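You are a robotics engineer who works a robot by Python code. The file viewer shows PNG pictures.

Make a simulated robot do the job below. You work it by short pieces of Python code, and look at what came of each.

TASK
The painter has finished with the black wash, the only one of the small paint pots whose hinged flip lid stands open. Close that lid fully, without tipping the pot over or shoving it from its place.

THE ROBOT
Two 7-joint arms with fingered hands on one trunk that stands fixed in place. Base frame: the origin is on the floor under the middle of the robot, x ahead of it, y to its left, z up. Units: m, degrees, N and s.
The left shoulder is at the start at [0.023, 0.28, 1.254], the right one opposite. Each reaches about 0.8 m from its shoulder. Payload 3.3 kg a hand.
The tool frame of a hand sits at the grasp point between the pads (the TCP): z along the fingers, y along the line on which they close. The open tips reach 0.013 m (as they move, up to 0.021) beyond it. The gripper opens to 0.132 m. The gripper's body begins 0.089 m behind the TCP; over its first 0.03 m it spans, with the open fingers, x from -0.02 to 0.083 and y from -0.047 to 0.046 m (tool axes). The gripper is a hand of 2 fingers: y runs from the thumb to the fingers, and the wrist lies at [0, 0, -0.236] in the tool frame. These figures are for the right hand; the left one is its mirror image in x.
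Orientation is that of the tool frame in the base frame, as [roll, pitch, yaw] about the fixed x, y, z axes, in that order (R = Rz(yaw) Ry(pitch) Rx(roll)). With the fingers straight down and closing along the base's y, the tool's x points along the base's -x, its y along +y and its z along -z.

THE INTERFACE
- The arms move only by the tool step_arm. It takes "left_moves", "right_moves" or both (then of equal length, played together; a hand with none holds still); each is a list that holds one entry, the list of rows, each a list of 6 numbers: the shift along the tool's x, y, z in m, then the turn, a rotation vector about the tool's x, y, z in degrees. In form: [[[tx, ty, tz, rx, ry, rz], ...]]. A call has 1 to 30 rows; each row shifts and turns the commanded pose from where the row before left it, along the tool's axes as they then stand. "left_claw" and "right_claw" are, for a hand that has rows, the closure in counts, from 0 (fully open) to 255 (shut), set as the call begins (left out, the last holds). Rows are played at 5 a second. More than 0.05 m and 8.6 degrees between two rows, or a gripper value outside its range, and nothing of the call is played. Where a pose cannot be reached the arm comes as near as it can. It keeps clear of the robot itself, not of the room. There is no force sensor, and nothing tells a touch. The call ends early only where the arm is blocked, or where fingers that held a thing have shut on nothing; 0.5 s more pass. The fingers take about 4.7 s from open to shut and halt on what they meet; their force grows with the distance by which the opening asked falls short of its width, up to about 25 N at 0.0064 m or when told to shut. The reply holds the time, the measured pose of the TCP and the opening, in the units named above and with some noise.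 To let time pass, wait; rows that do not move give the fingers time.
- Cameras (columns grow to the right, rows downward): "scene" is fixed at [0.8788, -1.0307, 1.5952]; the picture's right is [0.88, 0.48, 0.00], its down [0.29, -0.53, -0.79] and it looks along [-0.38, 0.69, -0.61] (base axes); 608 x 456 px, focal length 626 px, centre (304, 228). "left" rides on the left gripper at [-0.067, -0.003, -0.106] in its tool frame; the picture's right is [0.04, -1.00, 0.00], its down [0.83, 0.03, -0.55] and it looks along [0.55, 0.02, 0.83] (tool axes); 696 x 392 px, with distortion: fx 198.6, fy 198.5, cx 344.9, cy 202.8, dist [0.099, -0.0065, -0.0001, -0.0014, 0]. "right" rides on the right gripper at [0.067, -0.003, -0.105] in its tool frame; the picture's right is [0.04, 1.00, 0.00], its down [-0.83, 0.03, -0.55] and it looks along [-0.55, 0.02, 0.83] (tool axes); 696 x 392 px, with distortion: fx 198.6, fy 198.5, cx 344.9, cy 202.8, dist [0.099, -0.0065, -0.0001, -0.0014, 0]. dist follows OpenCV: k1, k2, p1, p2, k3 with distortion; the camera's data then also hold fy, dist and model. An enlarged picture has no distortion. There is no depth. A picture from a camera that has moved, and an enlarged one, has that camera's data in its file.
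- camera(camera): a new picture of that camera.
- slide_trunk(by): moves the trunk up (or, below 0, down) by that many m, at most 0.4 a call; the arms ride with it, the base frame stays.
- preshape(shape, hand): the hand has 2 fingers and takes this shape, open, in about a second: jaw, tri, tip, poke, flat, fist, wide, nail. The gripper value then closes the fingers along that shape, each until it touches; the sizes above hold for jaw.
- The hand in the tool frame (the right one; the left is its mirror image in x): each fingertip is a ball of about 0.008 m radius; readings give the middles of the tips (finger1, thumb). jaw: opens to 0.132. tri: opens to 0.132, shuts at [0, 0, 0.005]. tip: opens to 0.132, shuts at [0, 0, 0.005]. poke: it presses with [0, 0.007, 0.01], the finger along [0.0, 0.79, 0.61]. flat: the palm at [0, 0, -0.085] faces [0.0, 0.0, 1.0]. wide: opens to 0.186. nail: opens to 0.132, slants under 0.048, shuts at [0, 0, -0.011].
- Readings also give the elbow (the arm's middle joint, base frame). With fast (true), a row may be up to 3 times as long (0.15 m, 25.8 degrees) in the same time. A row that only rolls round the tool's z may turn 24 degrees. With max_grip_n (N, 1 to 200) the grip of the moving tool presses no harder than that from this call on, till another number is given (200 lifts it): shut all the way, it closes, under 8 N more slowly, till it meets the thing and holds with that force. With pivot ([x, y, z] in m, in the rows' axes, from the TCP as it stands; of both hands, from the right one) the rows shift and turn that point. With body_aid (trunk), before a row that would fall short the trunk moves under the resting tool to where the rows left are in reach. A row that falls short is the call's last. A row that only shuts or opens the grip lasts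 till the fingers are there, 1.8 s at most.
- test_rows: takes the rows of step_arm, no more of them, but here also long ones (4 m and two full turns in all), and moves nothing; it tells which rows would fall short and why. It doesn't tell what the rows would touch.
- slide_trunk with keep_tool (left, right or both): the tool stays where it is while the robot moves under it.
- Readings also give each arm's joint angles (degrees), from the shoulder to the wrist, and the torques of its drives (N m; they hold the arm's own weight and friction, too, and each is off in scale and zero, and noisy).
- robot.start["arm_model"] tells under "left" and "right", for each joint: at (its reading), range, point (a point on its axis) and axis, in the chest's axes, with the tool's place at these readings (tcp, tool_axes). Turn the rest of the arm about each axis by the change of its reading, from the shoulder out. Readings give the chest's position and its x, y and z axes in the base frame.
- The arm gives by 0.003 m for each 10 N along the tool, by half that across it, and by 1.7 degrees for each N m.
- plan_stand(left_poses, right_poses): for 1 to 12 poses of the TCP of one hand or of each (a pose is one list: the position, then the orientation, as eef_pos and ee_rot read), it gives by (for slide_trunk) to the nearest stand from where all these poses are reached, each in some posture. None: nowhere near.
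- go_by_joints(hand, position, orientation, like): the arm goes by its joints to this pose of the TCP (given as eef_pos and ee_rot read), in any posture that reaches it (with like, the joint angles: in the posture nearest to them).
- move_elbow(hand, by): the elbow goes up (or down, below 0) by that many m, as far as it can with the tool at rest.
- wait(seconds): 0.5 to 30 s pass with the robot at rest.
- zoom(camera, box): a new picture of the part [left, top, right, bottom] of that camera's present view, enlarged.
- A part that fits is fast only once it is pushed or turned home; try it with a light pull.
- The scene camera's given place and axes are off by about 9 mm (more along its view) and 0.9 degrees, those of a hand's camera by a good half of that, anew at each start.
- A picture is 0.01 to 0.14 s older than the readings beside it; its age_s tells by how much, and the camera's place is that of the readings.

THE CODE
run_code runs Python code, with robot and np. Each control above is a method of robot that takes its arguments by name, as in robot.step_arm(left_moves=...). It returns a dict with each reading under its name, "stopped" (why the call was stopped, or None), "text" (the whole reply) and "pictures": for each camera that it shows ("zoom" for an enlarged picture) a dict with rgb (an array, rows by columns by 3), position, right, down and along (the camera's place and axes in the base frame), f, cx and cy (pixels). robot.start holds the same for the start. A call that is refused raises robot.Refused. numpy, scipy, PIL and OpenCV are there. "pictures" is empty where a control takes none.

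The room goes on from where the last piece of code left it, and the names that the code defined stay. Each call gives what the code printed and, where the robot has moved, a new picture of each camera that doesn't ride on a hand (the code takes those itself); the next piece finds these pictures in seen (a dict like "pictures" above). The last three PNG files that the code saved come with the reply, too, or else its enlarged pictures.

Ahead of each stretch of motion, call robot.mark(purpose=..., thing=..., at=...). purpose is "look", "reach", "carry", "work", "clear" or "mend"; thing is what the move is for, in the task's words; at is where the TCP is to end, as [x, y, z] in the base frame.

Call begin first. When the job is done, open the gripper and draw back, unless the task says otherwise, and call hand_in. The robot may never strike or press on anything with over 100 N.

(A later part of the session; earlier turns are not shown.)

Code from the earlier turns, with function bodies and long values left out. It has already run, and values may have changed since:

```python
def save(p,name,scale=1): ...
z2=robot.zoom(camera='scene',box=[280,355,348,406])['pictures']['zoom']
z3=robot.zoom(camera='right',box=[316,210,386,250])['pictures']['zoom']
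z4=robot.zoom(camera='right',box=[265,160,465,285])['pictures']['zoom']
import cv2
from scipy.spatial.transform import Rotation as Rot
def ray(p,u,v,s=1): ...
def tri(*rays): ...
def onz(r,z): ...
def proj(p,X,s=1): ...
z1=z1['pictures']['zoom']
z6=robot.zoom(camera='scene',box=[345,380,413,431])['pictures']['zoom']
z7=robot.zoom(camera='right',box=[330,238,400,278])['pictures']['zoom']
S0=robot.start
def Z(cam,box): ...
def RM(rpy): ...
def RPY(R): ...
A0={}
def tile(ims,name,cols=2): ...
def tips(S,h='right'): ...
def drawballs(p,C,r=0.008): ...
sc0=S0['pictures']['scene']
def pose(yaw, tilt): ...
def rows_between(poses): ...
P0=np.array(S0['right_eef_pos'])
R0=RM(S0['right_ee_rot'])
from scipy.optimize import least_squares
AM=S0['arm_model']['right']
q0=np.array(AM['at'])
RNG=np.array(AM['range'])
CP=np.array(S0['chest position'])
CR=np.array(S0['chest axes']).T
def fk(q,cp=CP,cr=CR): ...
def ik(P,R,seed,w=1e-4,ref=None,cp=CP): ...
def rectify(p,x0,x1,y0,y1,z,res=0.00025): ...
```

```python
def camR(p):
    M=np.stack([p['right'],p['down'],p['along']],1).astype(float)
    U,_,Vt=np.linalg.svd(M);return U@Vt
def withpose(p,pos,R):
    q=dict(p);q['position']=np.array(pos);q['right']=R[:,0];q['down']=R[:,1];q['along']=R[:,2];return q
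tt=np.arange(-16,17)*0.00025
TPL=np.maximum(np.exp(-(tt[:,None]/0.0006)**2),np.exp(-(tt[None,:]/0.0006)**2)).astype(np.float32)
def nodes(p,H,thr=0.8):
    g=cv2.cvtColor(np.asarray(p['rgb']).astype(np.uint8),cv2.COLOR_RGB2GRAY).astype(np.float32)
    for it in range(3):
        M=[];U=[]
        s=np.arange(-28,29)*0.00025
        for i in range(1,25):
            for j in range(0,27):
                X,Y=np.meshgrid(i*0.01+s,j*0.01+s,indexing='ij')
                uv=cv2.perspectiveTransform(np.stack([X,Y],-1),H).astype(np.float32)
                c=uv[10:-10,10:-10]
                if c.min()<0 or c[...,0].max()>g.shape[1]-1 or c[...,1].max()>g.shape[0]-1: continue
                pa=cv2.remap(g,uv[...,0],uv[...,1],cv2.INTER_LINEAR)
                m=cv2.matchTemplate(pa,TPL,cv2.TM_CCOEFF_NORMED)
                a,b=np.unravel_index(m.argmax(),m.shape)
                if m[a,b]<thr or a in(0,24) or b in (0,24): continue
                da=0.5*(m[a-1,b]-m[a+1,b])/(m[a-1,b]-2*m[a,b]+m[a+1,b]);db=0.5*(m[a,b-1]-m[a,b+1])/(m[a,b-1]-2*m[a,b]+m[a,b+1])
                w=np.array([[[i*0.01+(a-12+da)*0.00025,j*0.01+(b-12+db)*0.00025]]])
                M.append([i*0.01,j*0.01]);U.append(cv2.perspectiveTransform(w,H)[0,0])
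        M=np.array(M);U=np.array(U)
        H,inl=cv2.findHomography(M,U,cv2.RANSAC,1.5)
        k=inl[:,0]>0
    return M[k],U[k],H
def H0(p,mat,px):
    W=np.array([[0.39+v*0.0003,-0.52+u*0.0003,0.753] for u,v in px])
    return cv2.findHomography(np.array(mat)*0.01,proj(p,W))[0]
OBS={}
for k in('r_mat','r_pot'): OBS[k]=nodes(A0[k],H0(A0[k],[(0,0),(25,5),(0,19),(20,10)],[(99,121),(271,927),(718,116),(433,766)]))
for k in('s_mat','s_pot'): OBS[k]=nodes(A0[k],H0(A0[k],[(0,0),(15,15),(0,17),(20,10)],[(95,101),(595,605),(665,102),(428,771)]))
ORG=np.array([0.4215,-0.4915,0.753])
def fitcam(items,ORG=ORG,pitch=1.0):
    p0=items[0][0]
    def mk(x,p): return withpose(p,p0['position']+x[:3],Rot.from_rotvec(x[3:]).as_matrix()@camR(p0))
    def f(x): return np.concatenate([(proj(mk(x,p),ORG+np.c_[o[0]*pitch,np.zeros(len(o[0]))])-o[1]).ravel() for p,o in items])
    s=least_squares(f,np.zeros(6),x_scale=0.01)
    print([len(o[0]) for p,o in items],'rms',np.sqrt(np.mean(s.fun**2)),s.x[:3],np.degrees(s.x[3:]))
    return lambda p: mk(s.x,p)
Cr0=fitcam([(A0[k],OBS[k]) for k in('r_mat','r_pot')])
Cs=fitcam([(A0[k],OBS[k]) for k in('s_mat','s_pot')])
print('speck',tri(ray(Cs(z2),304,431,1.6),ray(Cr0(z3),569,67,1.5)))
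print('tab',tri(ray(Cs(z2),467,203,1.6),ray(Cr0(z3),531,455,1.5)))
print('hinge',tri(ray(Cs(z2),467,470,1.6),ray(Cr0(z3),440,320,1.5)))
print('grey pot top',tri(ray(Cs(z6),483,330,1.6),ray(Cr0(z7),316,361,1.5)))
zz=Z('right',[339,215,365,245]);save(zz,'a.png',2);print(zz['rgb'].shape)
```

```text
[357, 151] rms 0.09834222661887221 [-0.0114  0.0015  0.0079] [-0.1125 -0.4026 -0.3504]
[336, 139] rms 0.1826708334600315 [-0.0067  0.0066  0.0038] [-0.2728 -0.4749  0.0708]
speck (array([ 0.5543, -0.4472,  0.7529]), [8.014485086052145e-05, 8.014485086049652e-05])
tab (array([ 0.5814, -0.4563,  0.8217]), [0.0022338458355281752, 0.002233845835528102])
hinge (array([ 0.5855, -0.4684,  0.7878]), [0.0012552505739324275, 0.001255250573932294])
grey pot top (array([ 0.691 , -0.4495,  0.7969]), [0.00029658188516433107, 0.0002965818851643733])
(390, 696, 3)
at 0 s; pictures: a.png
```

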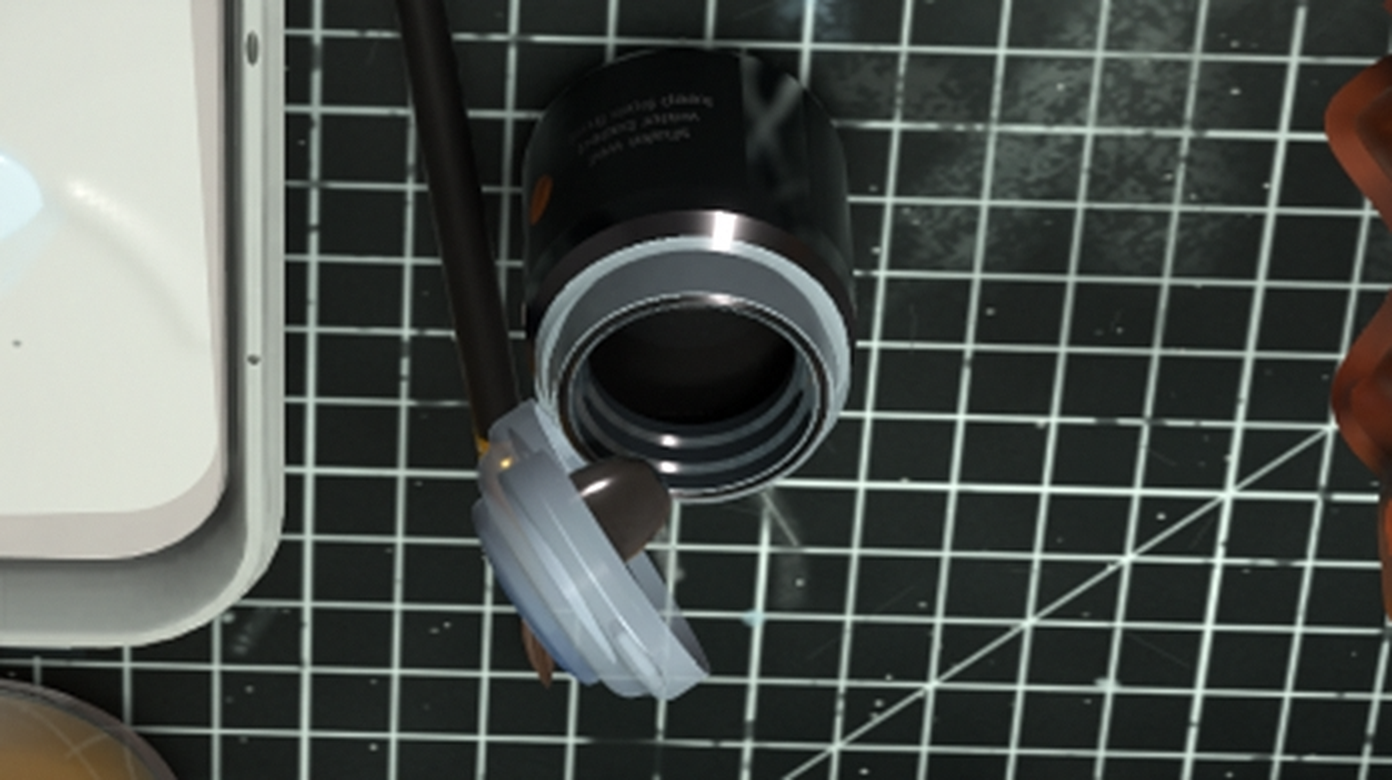

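```python
G=dict(c=np.array([0.578,-0.4525,0.753]),az=119,ang=70,hr=0.0168,hz=0.035)
def frame(G):
    a=np.radians(G['az']);d=np.array([np.cos(a),np.sin(a),0]);e=np.array([np.sin(a),-np.cos(a),0]);return d,e,np.array([0,0,1.])
def lidframe(G,ang=None):
    d,e,u=frame(G);t=np.radians(G['ang'] if ang is None else ang)
    H=G['c']-G['hr']*d+G['hz']*u
    return H,d*np.cos(t)+u*np.sin(t),-d*np.sin(t)+u*np.cos(t),e
def model(G):
    d,e,u=frame(G);t=np.linspace(0,2*np.pi,60);L=[]
    ci=lambda c,a,b,r:c+r*(np.outer(np.cos(t),a)+np.outer(np.sin(t),b))
    for r_,h in[(0.016,0.001),(0.0152,0.030),(0.0145,0.035)]: L.append((ci(G['c']+h*u,d,e,r_),(0,255,0)))
    H,a,n,e=lidframe(G)
    for r_,h in[(0.015,0.0),(0.015,0.003),(0.0078,0.009)]: L.append((ci(H+G['hr']*a+h*n,a,e,r_),(255,60,60)))
    L.append((np.array([H-0.005*e,H+0.005*e]),(255,255,0)))
    T=H+(G['hr']+0.018)*a+0.001*n
    L.append((np.array([T-0.004*e,T+0.004*e]),(255,255,0)))
    return L
def overlay(p,L,s=2,balls=(),crop=None):
    im=cv2.resize(np.asarray(p['rgb']).astype(np.uint8),None,fx=s,fy=s,interpolation=cv2.INTER_CUBIC)
    im=(255*(im/255.)**0.7).astype(np.uint8)
    L=list(L)
    for c in balls:
        v=c-np.array(p['position']);v/=np.linalg.norm(v)
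        a=np.cross(v,[0,0,1]);a/=np.linalg.norm(a);b=np.cross(v,a);t=np.linspace(0,2*np.pi,40)
        L.append((c+0.008*(np.outer(np.cos(t),a)+np.outer(np.sin(t),b)),(0,255,255)))
    for X,col in L: cv2.polylines(im,[np.round(proj(p,X,s)*16).astype(np.int32)],False,col,1,cv2.LINE_AA,4)
    if crop is not None:
        u,v=proj(p,crop[0],s)[0].astype(int);w=crop[1]
        im=im[max(v-w,0):v+w,max(u-w,0):u+w]
    return im
print('neck centre',onz(ray(Cr0(zz),694,395,2),0.788), 'dome',[onz(ray(Cs(z2),473,374,1.6),z) for z in(0.804,0.807,0.81)])
cc=G['c']+[0,0,0.03]
tile([overlay(Cr0(zz),model(G),2,crop=(cc,390)),overlay(Cs(z2),model(G),2.4,crop=(cc,390))],'t.png')
```

```text
neck centre [ 0.5782 -0.4529  0.788 ] dome [array([ 0.586 , -0.4664,  0.804 ]), array([ 0.5871, -0.4685,  0.807 ]), array([ 0.5882, -0.4706,  0.81  ])]
at 0 s; pictures: t.png
```

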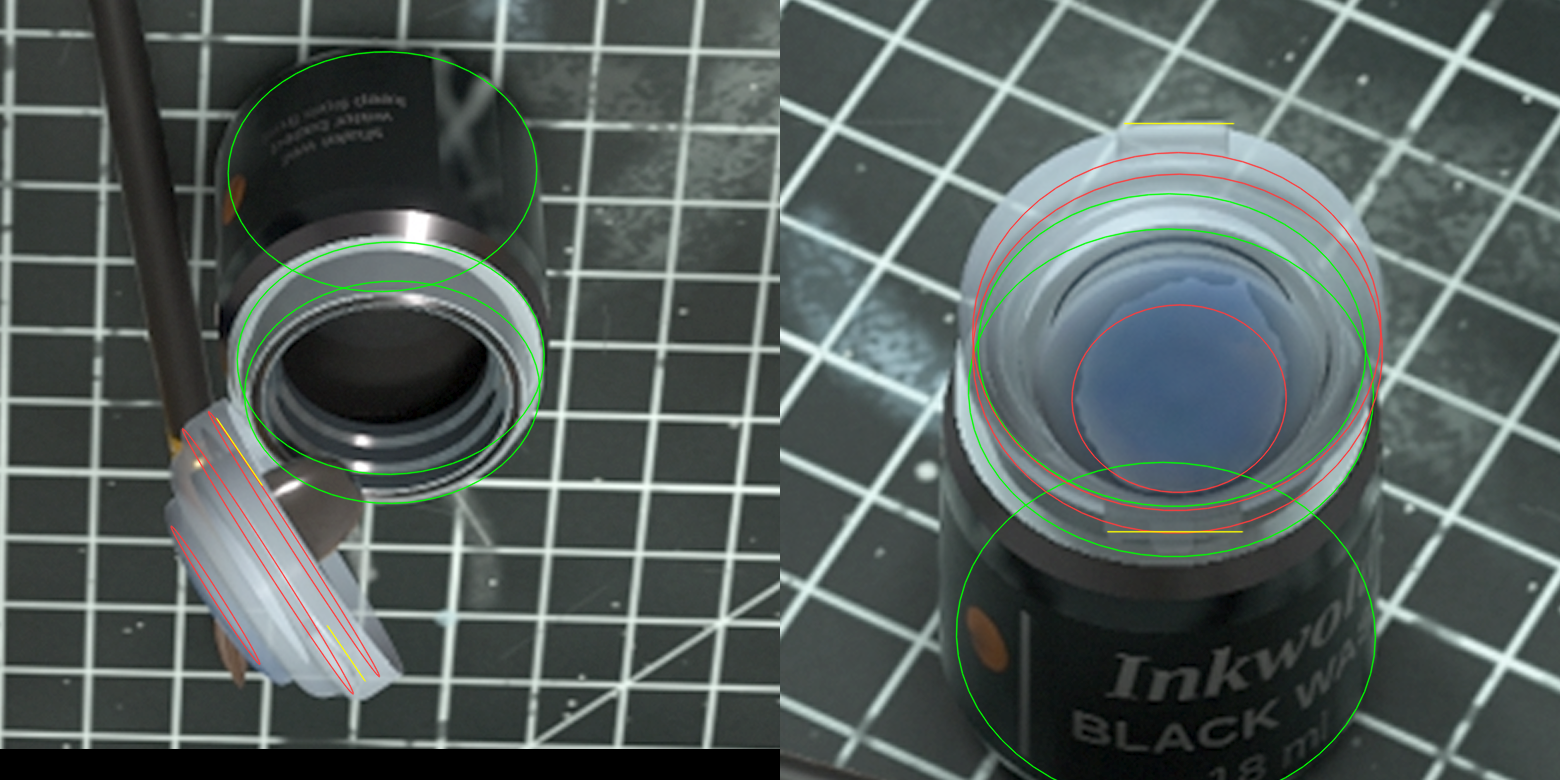

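```python
RW=pose(0,32)
P1=np.array([0.535,-0.465,0.905])
for seed in ([40,45,-40,65,-35,-20,-20],[30,55,-30,70,-50,-20,-20],[45,60,-60,70,-40,-10,-10]):
    q1,e,er=ik(P1,RW,np.array(seed,float))
    print(q1.round(0),e,er,fk(q1)[2][3])
    for s in np.linspace(0,1,7):
        p,R_,pts=fk(q0+(q1-q0)*s); print('  ',round(s,2),p,R_[:,2].round(2),'elbow',pts[3].round(2),'wrist',pts[5].round(2))
print('cape top',tri(ray(Cs(z1),143,96),ray(Cr0(z4),640,255,1.5)))
print('cape corner',tri(ray(Cs(z1),210,166),ray(Cr0(z4),595,373,1.5)))
print('jar rim mark',tri(ray(Cs(z1),257,321),ray(Cr0(z4),364,527,1.5)))
```

```text
[ 48.  54. -39.  76. -62. -29.  -5.] 1.3811998952244647e-06 0.0015119889965385142 [ 0.1749 -0.5053  1.1447]
   0.0 [ 0.3101 -0.4797  1.0627] [ 0. -0. -1.] elbow [ 0.11 -0.52  1.4 ] wrist [ 0.31 -0.48  1.3 ]
   0.17 [ 0.3355 -0.532   1.0509] [ 0.2   0.02 -0.98] elbow [ 0.07 -0.55  1.36] wrist [ 0.29 -0.54  1.28]
   0.33 [ 0.3572 -0.5681  1.0221] [ 0.34  0.03 -0.94] elbow [ 0.05 -0.57  1.3 ] wrist [ 0.28 -0.57  1.24]
   0.5 [ 0.3851 -0.5795  0.9813] [ 0.43  0.03 -0.9 ] elbow [ 0.05 -0.57  1.25] wrist [ 0.28 -0.59  1.19]
   0.67 [ 0.425  -0.5631  0.94  ] [ 0.48  0.03 -0.88] elbow [ 0.08 -0.56  1.2 ] wrist [ 0.31 -0.57  1.15]
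   0.83 [ 0.4767 -0.5223  0.9111] [ 0.51  0.02 -0.86] elbow [ 0.12 -0.54  1.16] wrist [ 0.36 -0.53  1.11]
   1.0 [ 0.535 -0.465  0.905] [ 0.53  0.   -0.85] elbow [ 0.17 -0.51  1.14] wrist [ 0.41 -0.47  1.11]
[ 44.  51. -30.  75. -64. -32.  -8.] 8.656966503124764e-07 0.0016613701936427747 [ 0.1746 -0.4987  1.1318]
   0.0 [ 0.3101 -0.4797  1.0627] [ 0. -0. -1.] elbow [ 0.11 -0.52  1.4 ] wrist [ 0.31 -0.48  1.3 ]
   0.17 [ 0.3391 -0.5316  1.0524] [ 0.21  0.02 -0.98] elbow [ 0.07 -0.55  1.36] wrist [ 0.29 -0.54  1.28]
   0.33 [ 0.3628 -0.5691  1.0259] [ 0.36  0.02 -0.93] elbow [ 0.05 -0.57  1.3 ] wrist [ 0.28 -0.57  1.25]
   0.5 [ 0.3909 -0.5826  0.9865] [ 0.45  0.01 -0.89] elbow [ 0.05 -0.57  1.24] wrist [ 0.28 -0.59  1.2 ]
   0.67 [ 0.4296 -0.5677  0.945 ] [ 0.5   0.01 -0.87] elbow [ 0.08 -0.56  1.19] wrist [ 0.31 -0.57  1.15]
   0.83 [ 0.4793 -0.5262  0.9143] [ 0.52  0.01 -0.86] elbow [ 0.12 -0.54  1.15] wrist [ 0.36 -0.53  1.12]
   1.0 [ 0.535 -0.465  0.905] [ 0.53  0.   -0.85] elbow [ 0.17 -0.5   1.13] wrist [ 0.41 -0.47  1.11]
[ 57.  58. -57.  77. -56. -22.   3.] 8.999441469605899e-07 0.0015261752727313554 [ 0.1775 -0.5148  1.1715]
   0.0 [ 0.3101 -0.4797  1.0627] [ 0. -0. -1.] elbow [ 0.11 -0.52  1.4 ] wrist [ 0.31 -0.48  1.3 ]
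   0.17 [ 0.3285 -0.5332  1.0477] [ 0.19  0.03 -0.98] elbow [ 0.07 -0.55  1.36] wrist [ 0.28 -0.54  1.28]
   0.33 [ 0.3462 -0.5665  1.0142] [ 0.32  0.05 -0.95] elbow [ 0.05 -0.57  1.31] wrist [ 0.27 -0.58  1.24]
   0.5 [ 0.3739 -0.573   0.9699] [ 0.4   0.06 -0.91] elbow [ 0.05 -0.57  1.26] wrist [ 0.28 -0.59  1.19]
   0.67 [ 0.4163 -0.5528  0.9285] [ 0.45  0.06 -0.89] elbow [ 0.08 -0.56  1.21] wrist [ 0.31 -0.57  1.14]
   0.83 [ 0.4718 -0.5131  0.9036] [ 0.49  0.05 -0.87] elbow [ 0.12 -0.54  1.18] wrist [ 0.36 -0.52  1.11]
   1.0 [ 0.535 -0.465  0.905] [ 0.53  0.   -0.85] elbow [ 0.18 -0.51  1.17] wrist [ 0.41 -0.47  1.11]
cape top (array([ 0.5142, -0.3645,  0.8094]), [0.008949408497864629, 0.00894940849786471])
cape corner (array([ 0.583 , -0.3864,  0.8115]), [0.0016494107885685473, 0.0016494107885684929])
jar rim mark (array([ 0.6692, -0.505 ,  0.8468]), [6.506518743761251e-05, 6.506518743771856e-05])
at 0 s; pictures: none, as the robot has not moved
```

```python
q1,e,er=ik(P1,RW,np.array([40,45,-40,65,-35,-20,-20.]))
robot.mark(purpose='reach',thing='flip lid of the black wash pot',at=[float(x) for x in P1])
S1=robot.go_by_joints(hand='right',position=[float(x) for x in P1],orientation=[float(x) for x in RPY(RW)],like=[float(x) for x in q1])
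print(S1['text'])
r1=robot.camera(camera='right')['pictures']['right'];save(r1,'r.png',1.5)
u,v=proj(r1,G['c']+[0,0,0.03])[0];print(u,v)
A1={}
A1['r_pot']=Z('right',[u-70,v-40,u+70,v+40]);save(A1['r_pot'],'a.png',2)
A1['r_mat']=Z('right',[u-130,v-130,u+220,v+67]);save(A1['r_mat'],'b.png',2)
```

```text
clock: 3.2
left_eef_pos: [0.5575, 0.2791, 1.0125]
left_ee_rot: [179.9, -0.2, 180.0]
left_opening: 0.1319
left_shape: jaw
left_fingertips: [[0.0002, 0.0737, 0.0054], [0.0001, -0.0756, 0.0046]]
left_joint angles: [66.1, 0.1, -0.6, 50.9, 1.1, -116.2, 89.2]
left_joint torques: [12.67, -0.73, 0.03, 5.96, 0.02, 0.11, -0.14]
left_elbow: [0.2971, 0.2814, 1.1598]
right_eef_pos: [0.535, -0.4636, 0.9042]
right_ee_rot: [179.9, 32.0, 179.8]
right_opening: 0.1319
right_shape: jaw
right_fingertips: [[0.0005, 0.0745, 0.0048], [0.0004, -0.0737, 0.0051]]
right_joint angles: [47.1, 54.4, -37.5, 77.6, -62.7, -29.4, -3.2]
right_joint torques: [14.79, 5.28, 6.09, 3.36, 0.82, -0.04, 0.03]
right_elbow: [0.1689, -0.5091, 1.1452]
trunk travel left (down, up): [-0.536, 0.225]
chest position: [0.0072, -0.0018, 1.2533]
chest axes: [[0.9999, 0.0, -0.0171], [0.0, 1.0, 0.0013], [0.0171, -0.0013, 0.9999]]
357.05692532941606 112.90563080921555
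Traceback (most recent call last):
  File "code12", line 10, in <module>
    A1['r_mat']=Z('right',[u-130,v-130,u+220,v+67]);save(A1['r_mat'],'b.png',2)
                ~^^^^^^^^^^^^^^^^^^^^^^^^^^^^^^^^^^
  File "code5", line 3, in Z
    def Z(cam,box): return robot.zoom(camera=cam,box=[int(round(b)) for b in box])['pictures']['zoom']
                           ~~~~~~~~~~^^^^^^^^^^^^^^^^^^^^^^^^^^^^^^^^^^^^^^^^^^^^^
Refused: -17 is not a number from 0 to 392
at 3 s; pictures: scene, r.png, a.png
```

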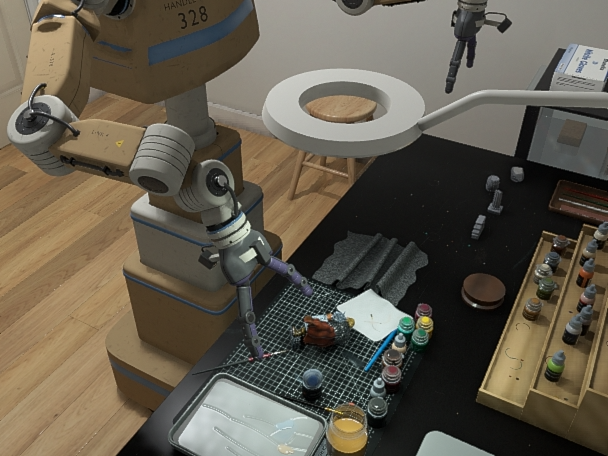

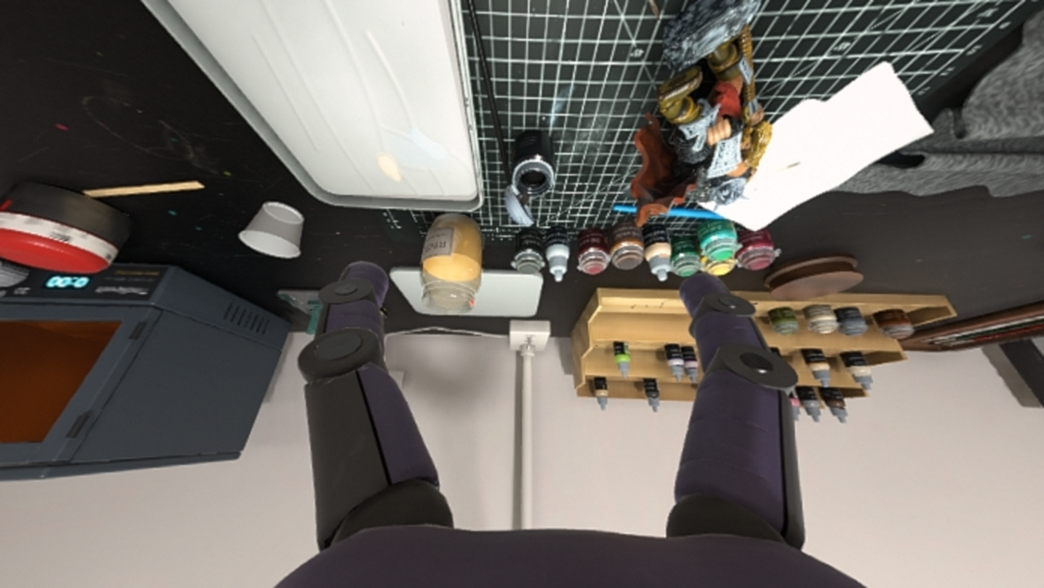

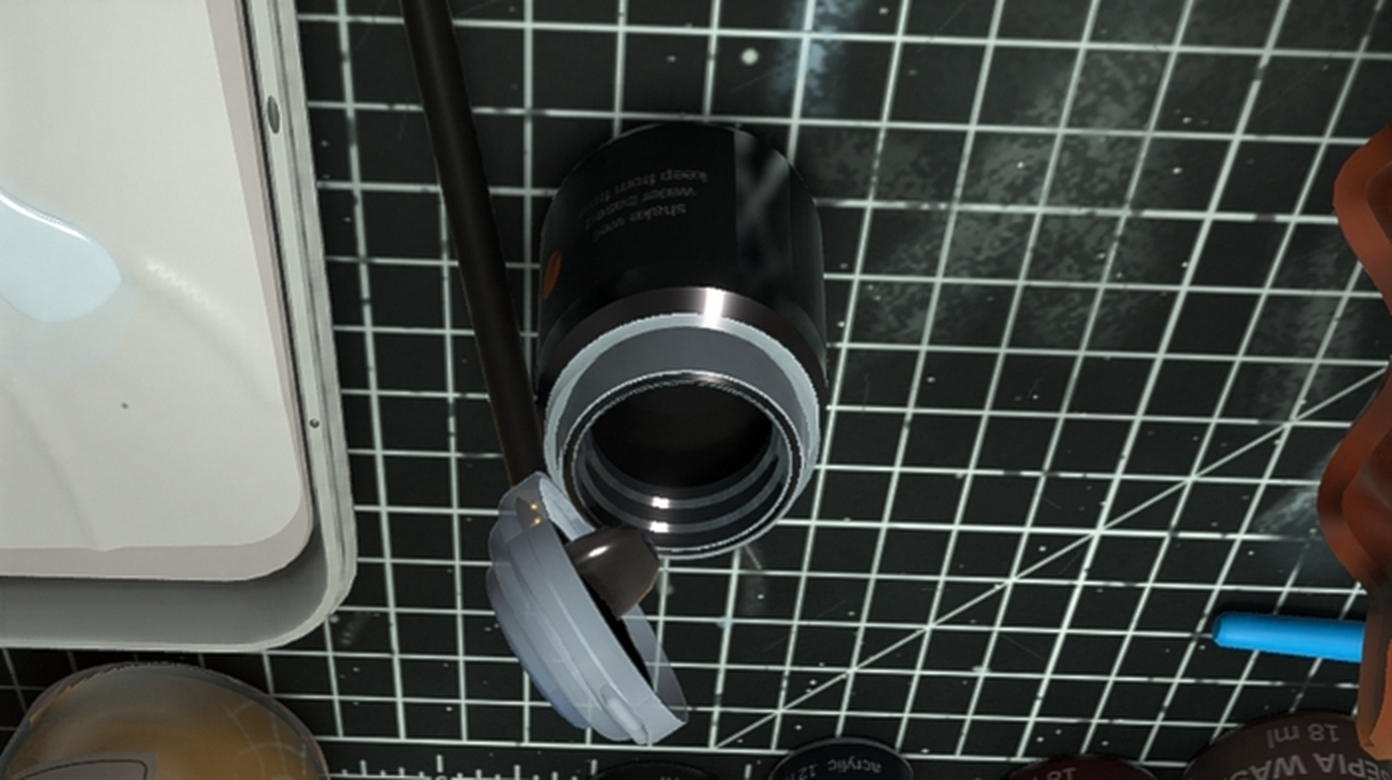

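```python
A1['r_mat']=Z('right',[280,0,580,169])
# speck lies at mat (13.3,4.43); nodes read off the enlarged picture
Hh=cv2.findHomography(np.array([(13,4),(14,5),(25,5),(20,10),(13,9)])*0.01,np.array([(711,31),(797,123),(716,747),(1105,527),(1184,52)],float)/2)[0]
print(cv2.perspectiveTransform(np.array([[(13,4),(14,5),(25,5),(20,10),(13,9)]])*0.01,Hh)*2)
OBS['r_pot1']=nodes(A1['r_pot'],Hh)
Cr1=fitcam([(A1['r_pot'],OBS['r_pot1'])])
def Hfrom(p):
    m=np.array([(12,3),(12,8),(20,8),(20,3)])*0.01
    return cv2.findHomography(m,proj(p,ORG+np.c_[m,np.zeros(4)]))[0]
OBS['r_mat1']=nodes(A1['r_mat'],Hfrom(Cr1(A1['r_mat'])))
Cr1=fitcam([(A1['r_pot'],OBS['r_pot1']),(A1['r_mat'],OBS['r_mat1'])])
for S,C,p in((S0,Cr0,A0['r_pot']),(S1,Cr1,A1['r_pot'])):
    R=RM(S['right_ee_rot']);c=C(p)
    print(R.T@(c['position']-S['right_eef_pos']),R.T@(p['position']-S['right_eef_pos']),Rot.from_matrix(camR(p).T@camR(c)).as_rotvec(degrees=True))
A1['r_thumb']=Z('right',[186,155,302,220]);A1['r_fing']=Z('right',[410,158,526,223])
T=tips(S1);print(T)
for k,t in zip(('s_fing','s_thumb'),T):
    u,v=proj(sc0,t)[0];A1[k]=Z('scene',[u-50,v-50,u+51,v+26])
tile([drawballs(Cr1(A1['r_thumb']),T),drawballs(Cr1(A1['r_fing']),T),drawballs(Cs(A1['s_thumb']),T),drawballs(Cs(A1['s_fing']),T)],'t.png')
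tile([overlay(Cr1(A1['r_pot']),model(G),2,crop=(cc,390)),overlay(Cs(z2),model(G),2.4,crop=(cc,390))],'t2.png')
```

```text
[[[ 711.1797   31.1538]
  [ 796.6683  122.7317]
  [ 716.1107  747.0781]
  [1104.8952  526.9323]
  [1184.146    52.104 ]]]
[100] rms 0.09027681536411972 [-0.0151  0.0007  0.0052] [ 0.1101 -0.4684 -0.3049]
[100, 188] rms 0.16030480394283167 [-0.0148  0.0007  0.0053] [ 0.1184 -0.4137 -0.314 ]
[ 0.0778 -0.002  -0.1128] [ 0.0664 -0.0034 -0.1049] [-0.3984 -0.3005  0.2203]
[ 0.076  -0.0026 -0.1172] [ 0.0663 -0.0033 -0.1049] [-0.411  -0.2495  0.2295]
[[ 0.5373 -0.3891  0.9   ]
 [ 0.5372 -0.5373  0.8996]]
at 3 s; pictures: t.png, t2.png
```

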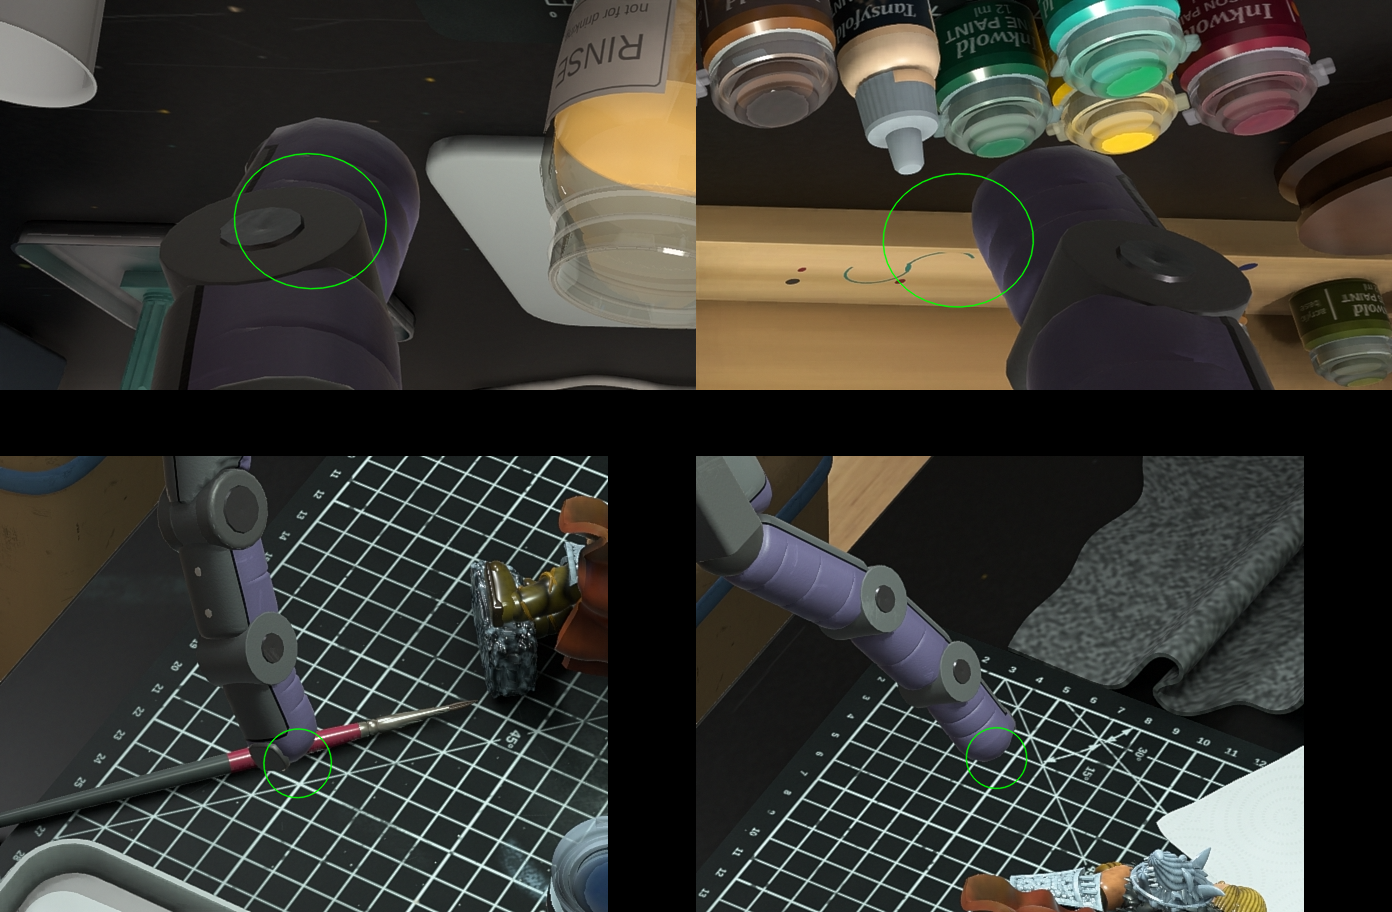

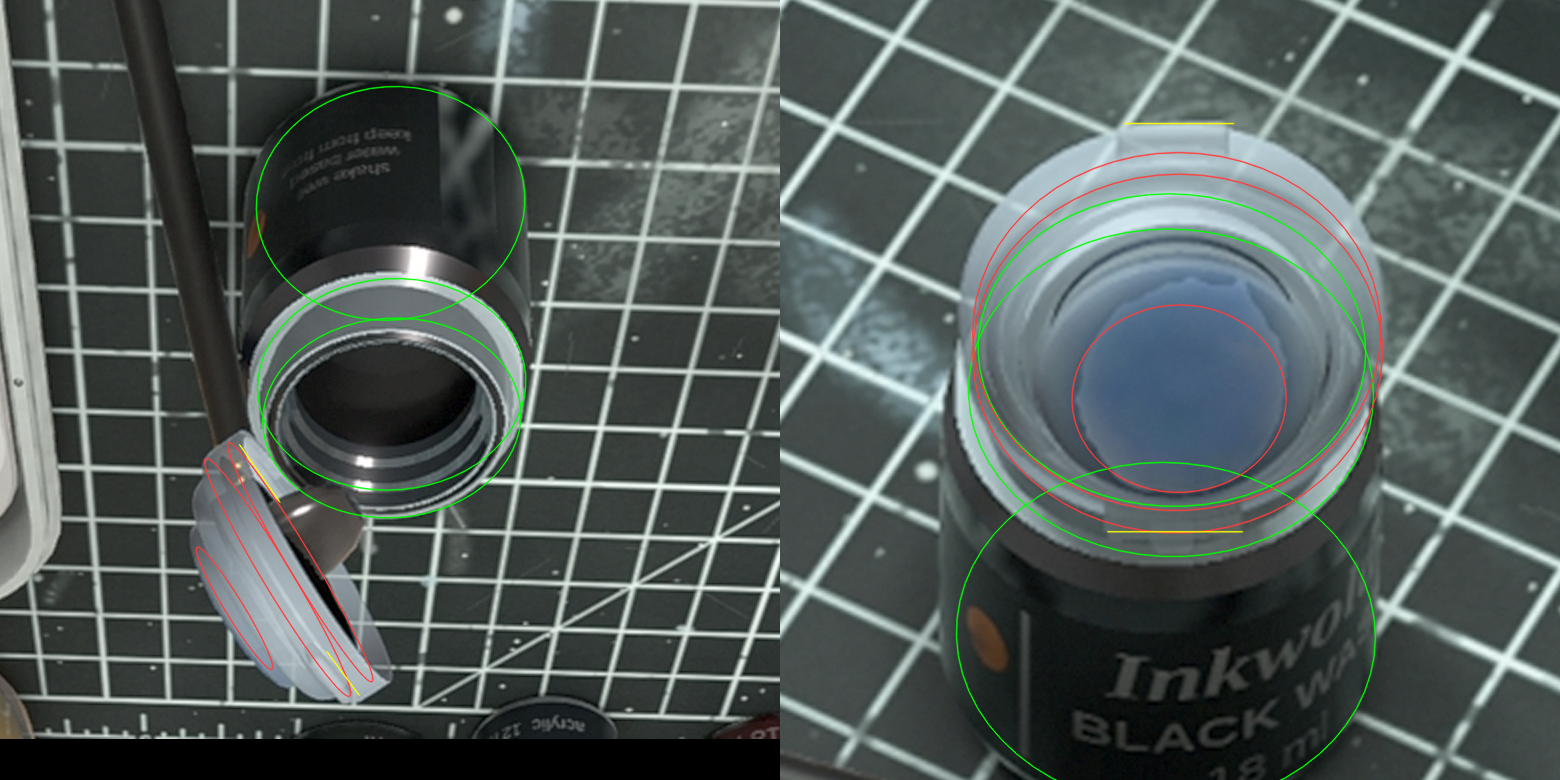

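```python
R1=RM(S1['right_ee_rot']);p1=np.array(S1['right_eef_pos'])
a,ea=tri(ray(Cr1(A1['r_thumb']),262,226),ray(Cs(A1['s_thumb']),272,193))
b,eb=tri(ray(Cr1(A1['r_fing']),458,261),ray(Cs(A1['s_fing']),265,215))
print(R1.T@(a-p1),ea,R1.T@(b-p1),eb)
# the hand camera sees the +x caps, the scene camera the -x caps: fit offset, half width, joint y and z
def f(x):
    dl=x[:3];w,jy,jz=x[3:6];o=[]
    for sg,kr,ur,ks,us in((-1,'r_thumb',(262,226),'s_thumb',(272,193)),(1,'r_fing',(458,261),'s_fing',(265,215))):
        o+=list((proj(Cr1(A1[kr]),p1+dl+R1@[w+0.0004,sg*jy+0.0004,jz])[0]-ur)/4)
        o+=list(proj(Cs(A1[ks]),p1+dl+R1@[-w+0.0004,sg*jy+0.0004,jz])[0]-us)
    for sg,us in((-1,(161,783-456)),(1,(444,566-456))):
        o+=list((proj(Cs(A0['s_rh']),P0+dl+R0@[-w+0.0004,sg*jy+0.0004,jz])[0]-us)/3)
    return np.array(o)
s=least_squares(f,[-0.008,0,0,0.009,0.066,-0.02],x_scale=0.01);print(s.x,s.fun.round(1))
DL=s.x[:3].copy()
T=tips(S1)+DL
tile([drawballs(Cr1(A1['r_thumb']),T),drawballs(Cr1(A1['r_fing']),T),drawballs(Cs(A1['s_thumb']),T),drawballs(Cs(A1['s_fing']),T)],'t.png')
```

```text
[ 0.0101 -0.0615 -0.0168] [0.005398335171583783, 0.005398335171583744] [ 0.0091  0.086  -0.0142] [0.0018611209516647064, 0.0018611209516647342]
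[-0.0075  0.0067 -0.0006  0.0083  0.0705 -0.0178] [-0.1  1.2 -0.3 -0.5  0.1 -1.1  0.3  0.5 -0.5  0.4  0.5  0.3]
at 3 s; pictures: t.png
```

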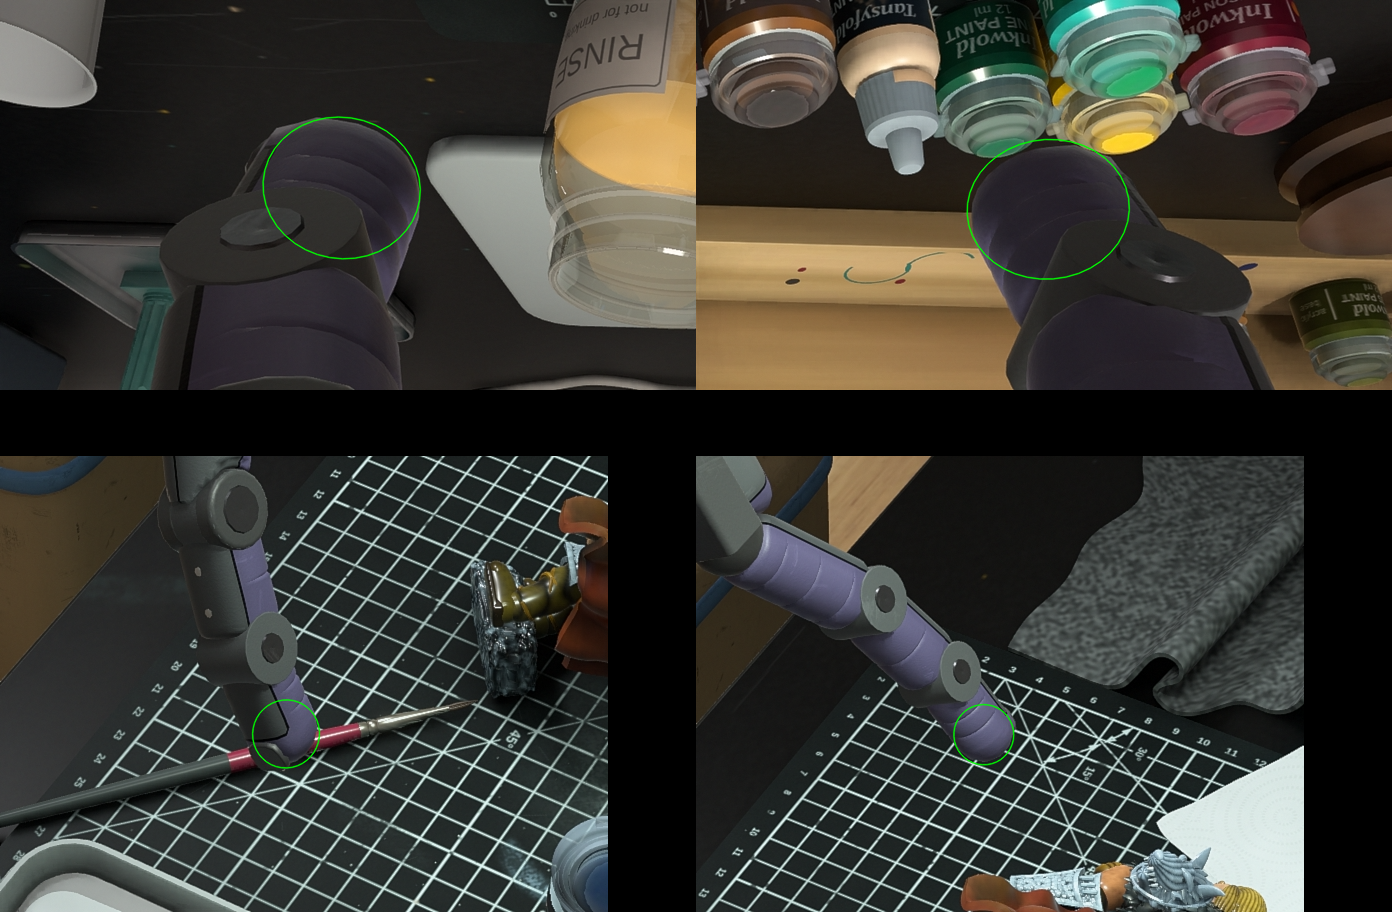

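```python
G=dict(c=np.array([0.5783,-0.4529,0.753]),az=119,ang=69,hr=0.0178,hz=0.036)
def model(G):
    d,e,u=frame(G);t=np.linspace(0,2*np.pi,60);L=[]
    ci=lambda c,a,b,r:c+r*(np.outer(np.cos(t),a)+np.outer(np.sin(t),b))
    for r_,h in[(0.0165,0.001),(0.0156,0.0298),(0.0135,0.0355)]: L.append((ci(G['c']+h*u,d,e,r_),(0,255,0)))
    H,a,n,e=lidframe(G)
    for r_,h in[(0.0153,-0.002),(0.0153,0.002),(0.0078,0.008)]: L.append((ci(H+G['hr']*a+h*n,a,e,r_),(255,60,60)))
    L.append((np.array([H-0.005*e,H+0.005*e]),(255,255,0)))
    return L
def ball(ang,off,gap=0.0):
    H,a,n,e=lidframe(G,ang);return H+(G['hr']+off)*a+(0.016+gap)*n
TH=np.array([0.0004,-0.0207,0.005])
P2=ball(69,0.0085,0.006)-DL-RW@TH
print(P2)
N=20
ss=np.linspace(0,1,N+1);ss=ss*ss*(3-2*ss)
ctrl=P2+np.array([-0.006,-0.004,0.04])
path=[(1-s)**2*P1+2*s*(1-s)*ctrl+s*s*P2 for s in ss]
lidpts=np.concatenate([x for x,c in model(G)])
cl=[]
for k,p in enumerate(path):
    for half in (max(0.021,0.074-0.0142*0.2*k),max(0.021,0.074-0.0142*0.2*(k+3))):
        cl.append(min(np.linalg.norm(lidpts-(p+DL+RW@[0,sg*half,0.005]),axis=1).min()-0.008 for sg in(-1,1)))
print('min clearance',min(cl))
rows=rows_between([(p,RW) for p in path])
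tr=robot.test_rows(right_moves=[rows+rows_between([(P2,RW),(ball(0,0.001,-0.008)-DL-RW@TH,RW)])]);print(tr['text'])
if min(cl)>0.004 and 'short' not in tr['text']:
    robot.mark(purpose='reach',thing='flip lid of the black wash pot',at=[float(x) for x in P2])
    S2=robot.step_arm(right_moves=[rows],right_claw=205);CMD=P2.copy()
    print('\n'.join(x for x in S2['text'].split('\n') if not x.startswith('left')))
```

```text
[ 0.5975 -0.4642  0.8265]
min clearance 0.00649439939667267
every row is in reach
right fingertips at the last pose, as now bent (base frame): [[0.586, -0.364, 0.798], [0.586, -0.512, 0.798]]
clock: 10.0
right_eef_pos: [0.597, -0.4652, 0.8255]
right_ee_rot: [179.9, 32.0, 179.9]
right_opening: 0.0248
right_shape: jaw
right_fingertips: [[0.0002, 0.0205, 0.0055], [-0.0001, -0.0209, 0.0048]]
right_joint angles: [55.5, 37.1, -46.6, 38.3, -44.8, -20.3, -27.8]
right_joint torques: [18.15, 3.83, 4.12, 4.1, 0.76, 0.14, 0.05]
right_elbow: [0.2327, -0.4406, 1.1278]
right joints allow a turn about the tool's z of: [360.0, -210.0]
trunk travel left (down, up): [-0.536, 0.225]
chest position: [0.0077, -0.0016, 1.2533]
chest axes: [[0.9998, 0.0, -0.0175], [0.0, 1.0, 0.0011], [0.0175, -0.0011, 0.9998]]
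at 10 s; pictures: scene
```

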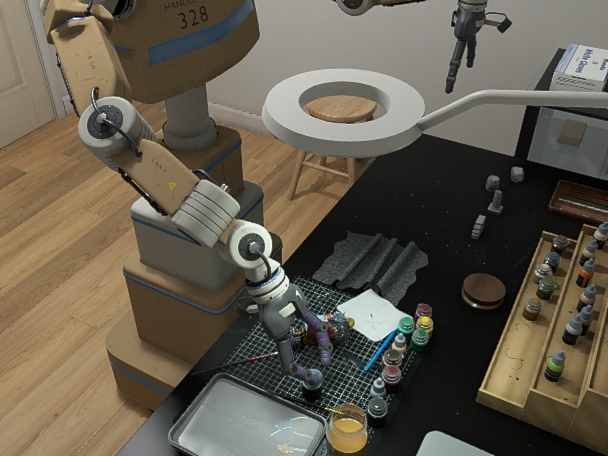

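```python
c1=Cr1(A1['r_pot'])
CAMP=R1.T@(c1['position']-DL-p1);CAMR=R1.T@camR(c1)
def look(S,ang,show=True):
    R=RM(S['right_ee_rot']);p=np.array(S['right_eef_pos'])
    C=lambda q:withpose(q,p+DL+R@CAMP,R@CAMR)
    u,v=proj(C(r1),G['c']+[0,0,0.04])[0]
    h=Z('right',[u-125,v-70,u+125,v+70])
    s_=Z('scene',[272,348,360,414])
    try:
        m=Z('right',[u-70,max(v-135,0),u+170,max(v-135,0)+135])
        o=nodes(m,Hfrom(C(m)),0.75)
        C2=fitcam([(C(m),o)])
    except Exception as ex:
        print('nofit',ex);C2=C
    g=dict(G,ang=ang);T=tips(S)+DL
    hh=C2(h)
    Th=hh['position']+(T-C(h)['position'])@camR(C(h))@camR(hh).T
    d,e,_=frame(G)
    print('thumb in pot frame (along, across, up)',[(T[1]-G['c'])@d,(T[1]-G['c'])@e,(T[1]-G['c'])[2]],'by camera',Th[1]-T[1])
    tile([overlay(hh,model(g),2,Th)[::-1,::-1][:,250:1150],overlay(Cs(s_),model(g),2,T)[60:840,200:1000]],'ov.png')
    tile([overlay(hh,[],2)[::-1,::-1][:,250:1150],overlay(Cs(s_),[],2)[60:840,200:1000]],'raw.png')
    return hh,Cs(s_),C2
L2=look(S2,69)
```

```text
[96] rms 0.1858334258994377 [0.0005 0.0012 0.0004] [-0.0036  0.0607 -0.0122]
thumb in pot frame (along, across, up) [np.float64(-0.02987141690647794), np.float64(-0.0007476657606861275), np.float64(0.06787087249733625)] by camera [0.0005 0.0012 0.0003]
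at 10 s; pictures: ov.png, raw.png
```

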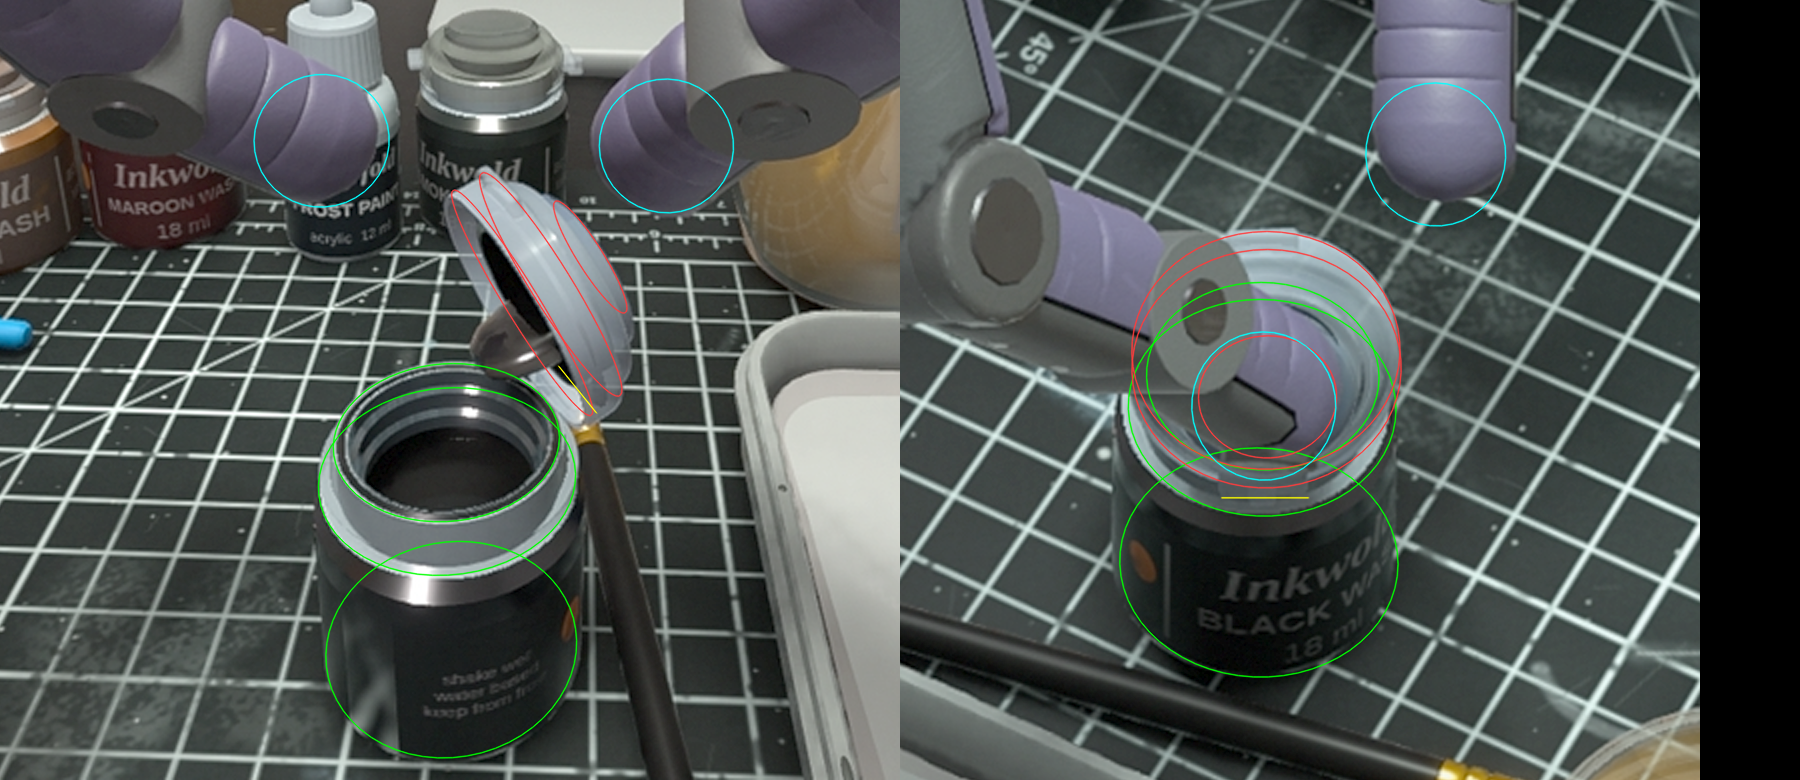

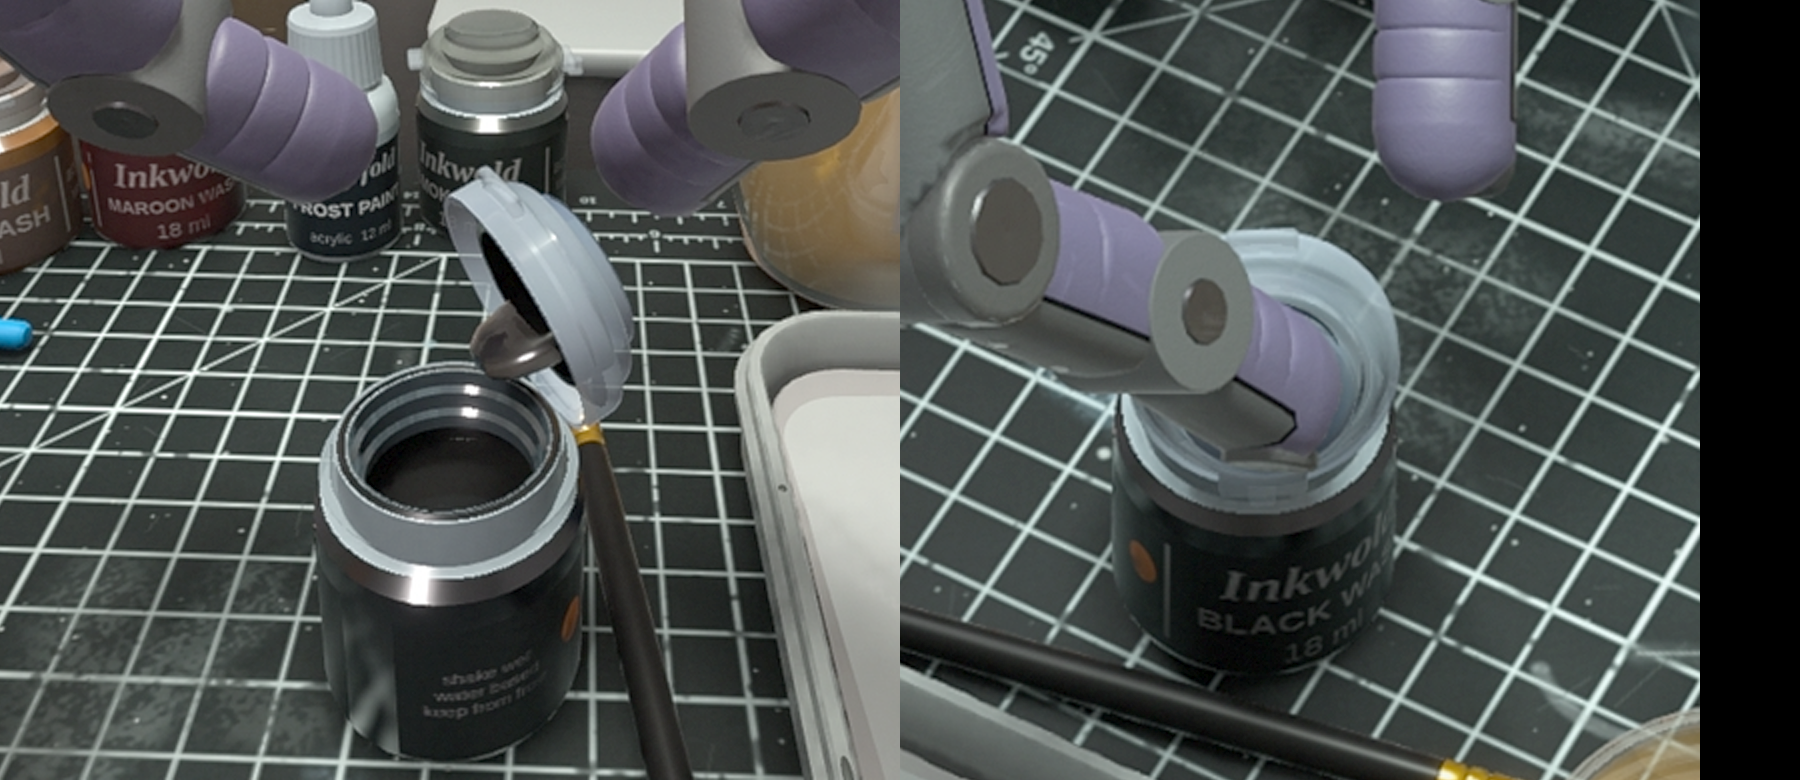

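```python
def go(path,**kw):
    global CMD
    rows=rows_between([(p,RW) for p in [CMD]+list(path)])
    S=robot.step_arm(right_moves=[rows],**kw);CMD=np.array(path[-1])
    print('stopped',S['stopped'],'cmd',CMD,'meas-cmd',np.array(S['right_eef_pos'])-CMD,S['right_ee_rot'],S['right_fingertips'],S['right_joint torques'])
    return S
tcp=lambda b:b-DL-RW@TH
path=[tcp(ball(69,0.0085,g)) for g in(0.003,0.0)]+[tcp(ball(a,o)) for a,o in zip(np.linspace(69,30,9)[1:],np.linspace(0.0085,0.0038,9)[1:])]
robot.mark(purpose='work',thing='flip lid of the black wash pot',at=[float(x) for x in path[-1]])
S3=go(path)
L3=look(S3,30)
```

```text
stopped None cmd [ 0.5869 -0.4451  0.8187] meas-cmd [-0.0002 -0.0003  0.0005] [179.9, 32.0, 179.8] [[0.0002, 0.0205, 0.0055], [-0.0001, -0.0209, 0.0048]] [17.35, 3.58, 4.31, 3.91, 0.89, 0.18, 0.0]
[105] rms 0.17349772807533076 [ 0.0003  0.0006 -0.0006] [0.0088 0.0156 0.0472]
thumb in pot frame (along, across, up) [np.float64(-0.00754668261830279), np.float64(-0.0001911138381022566), np.float64(0.06157087249733628)] by camera [ 0.0002  0.0007 -0.0006]
at 12 s; pictures: scene, ov.png, raw.png
```

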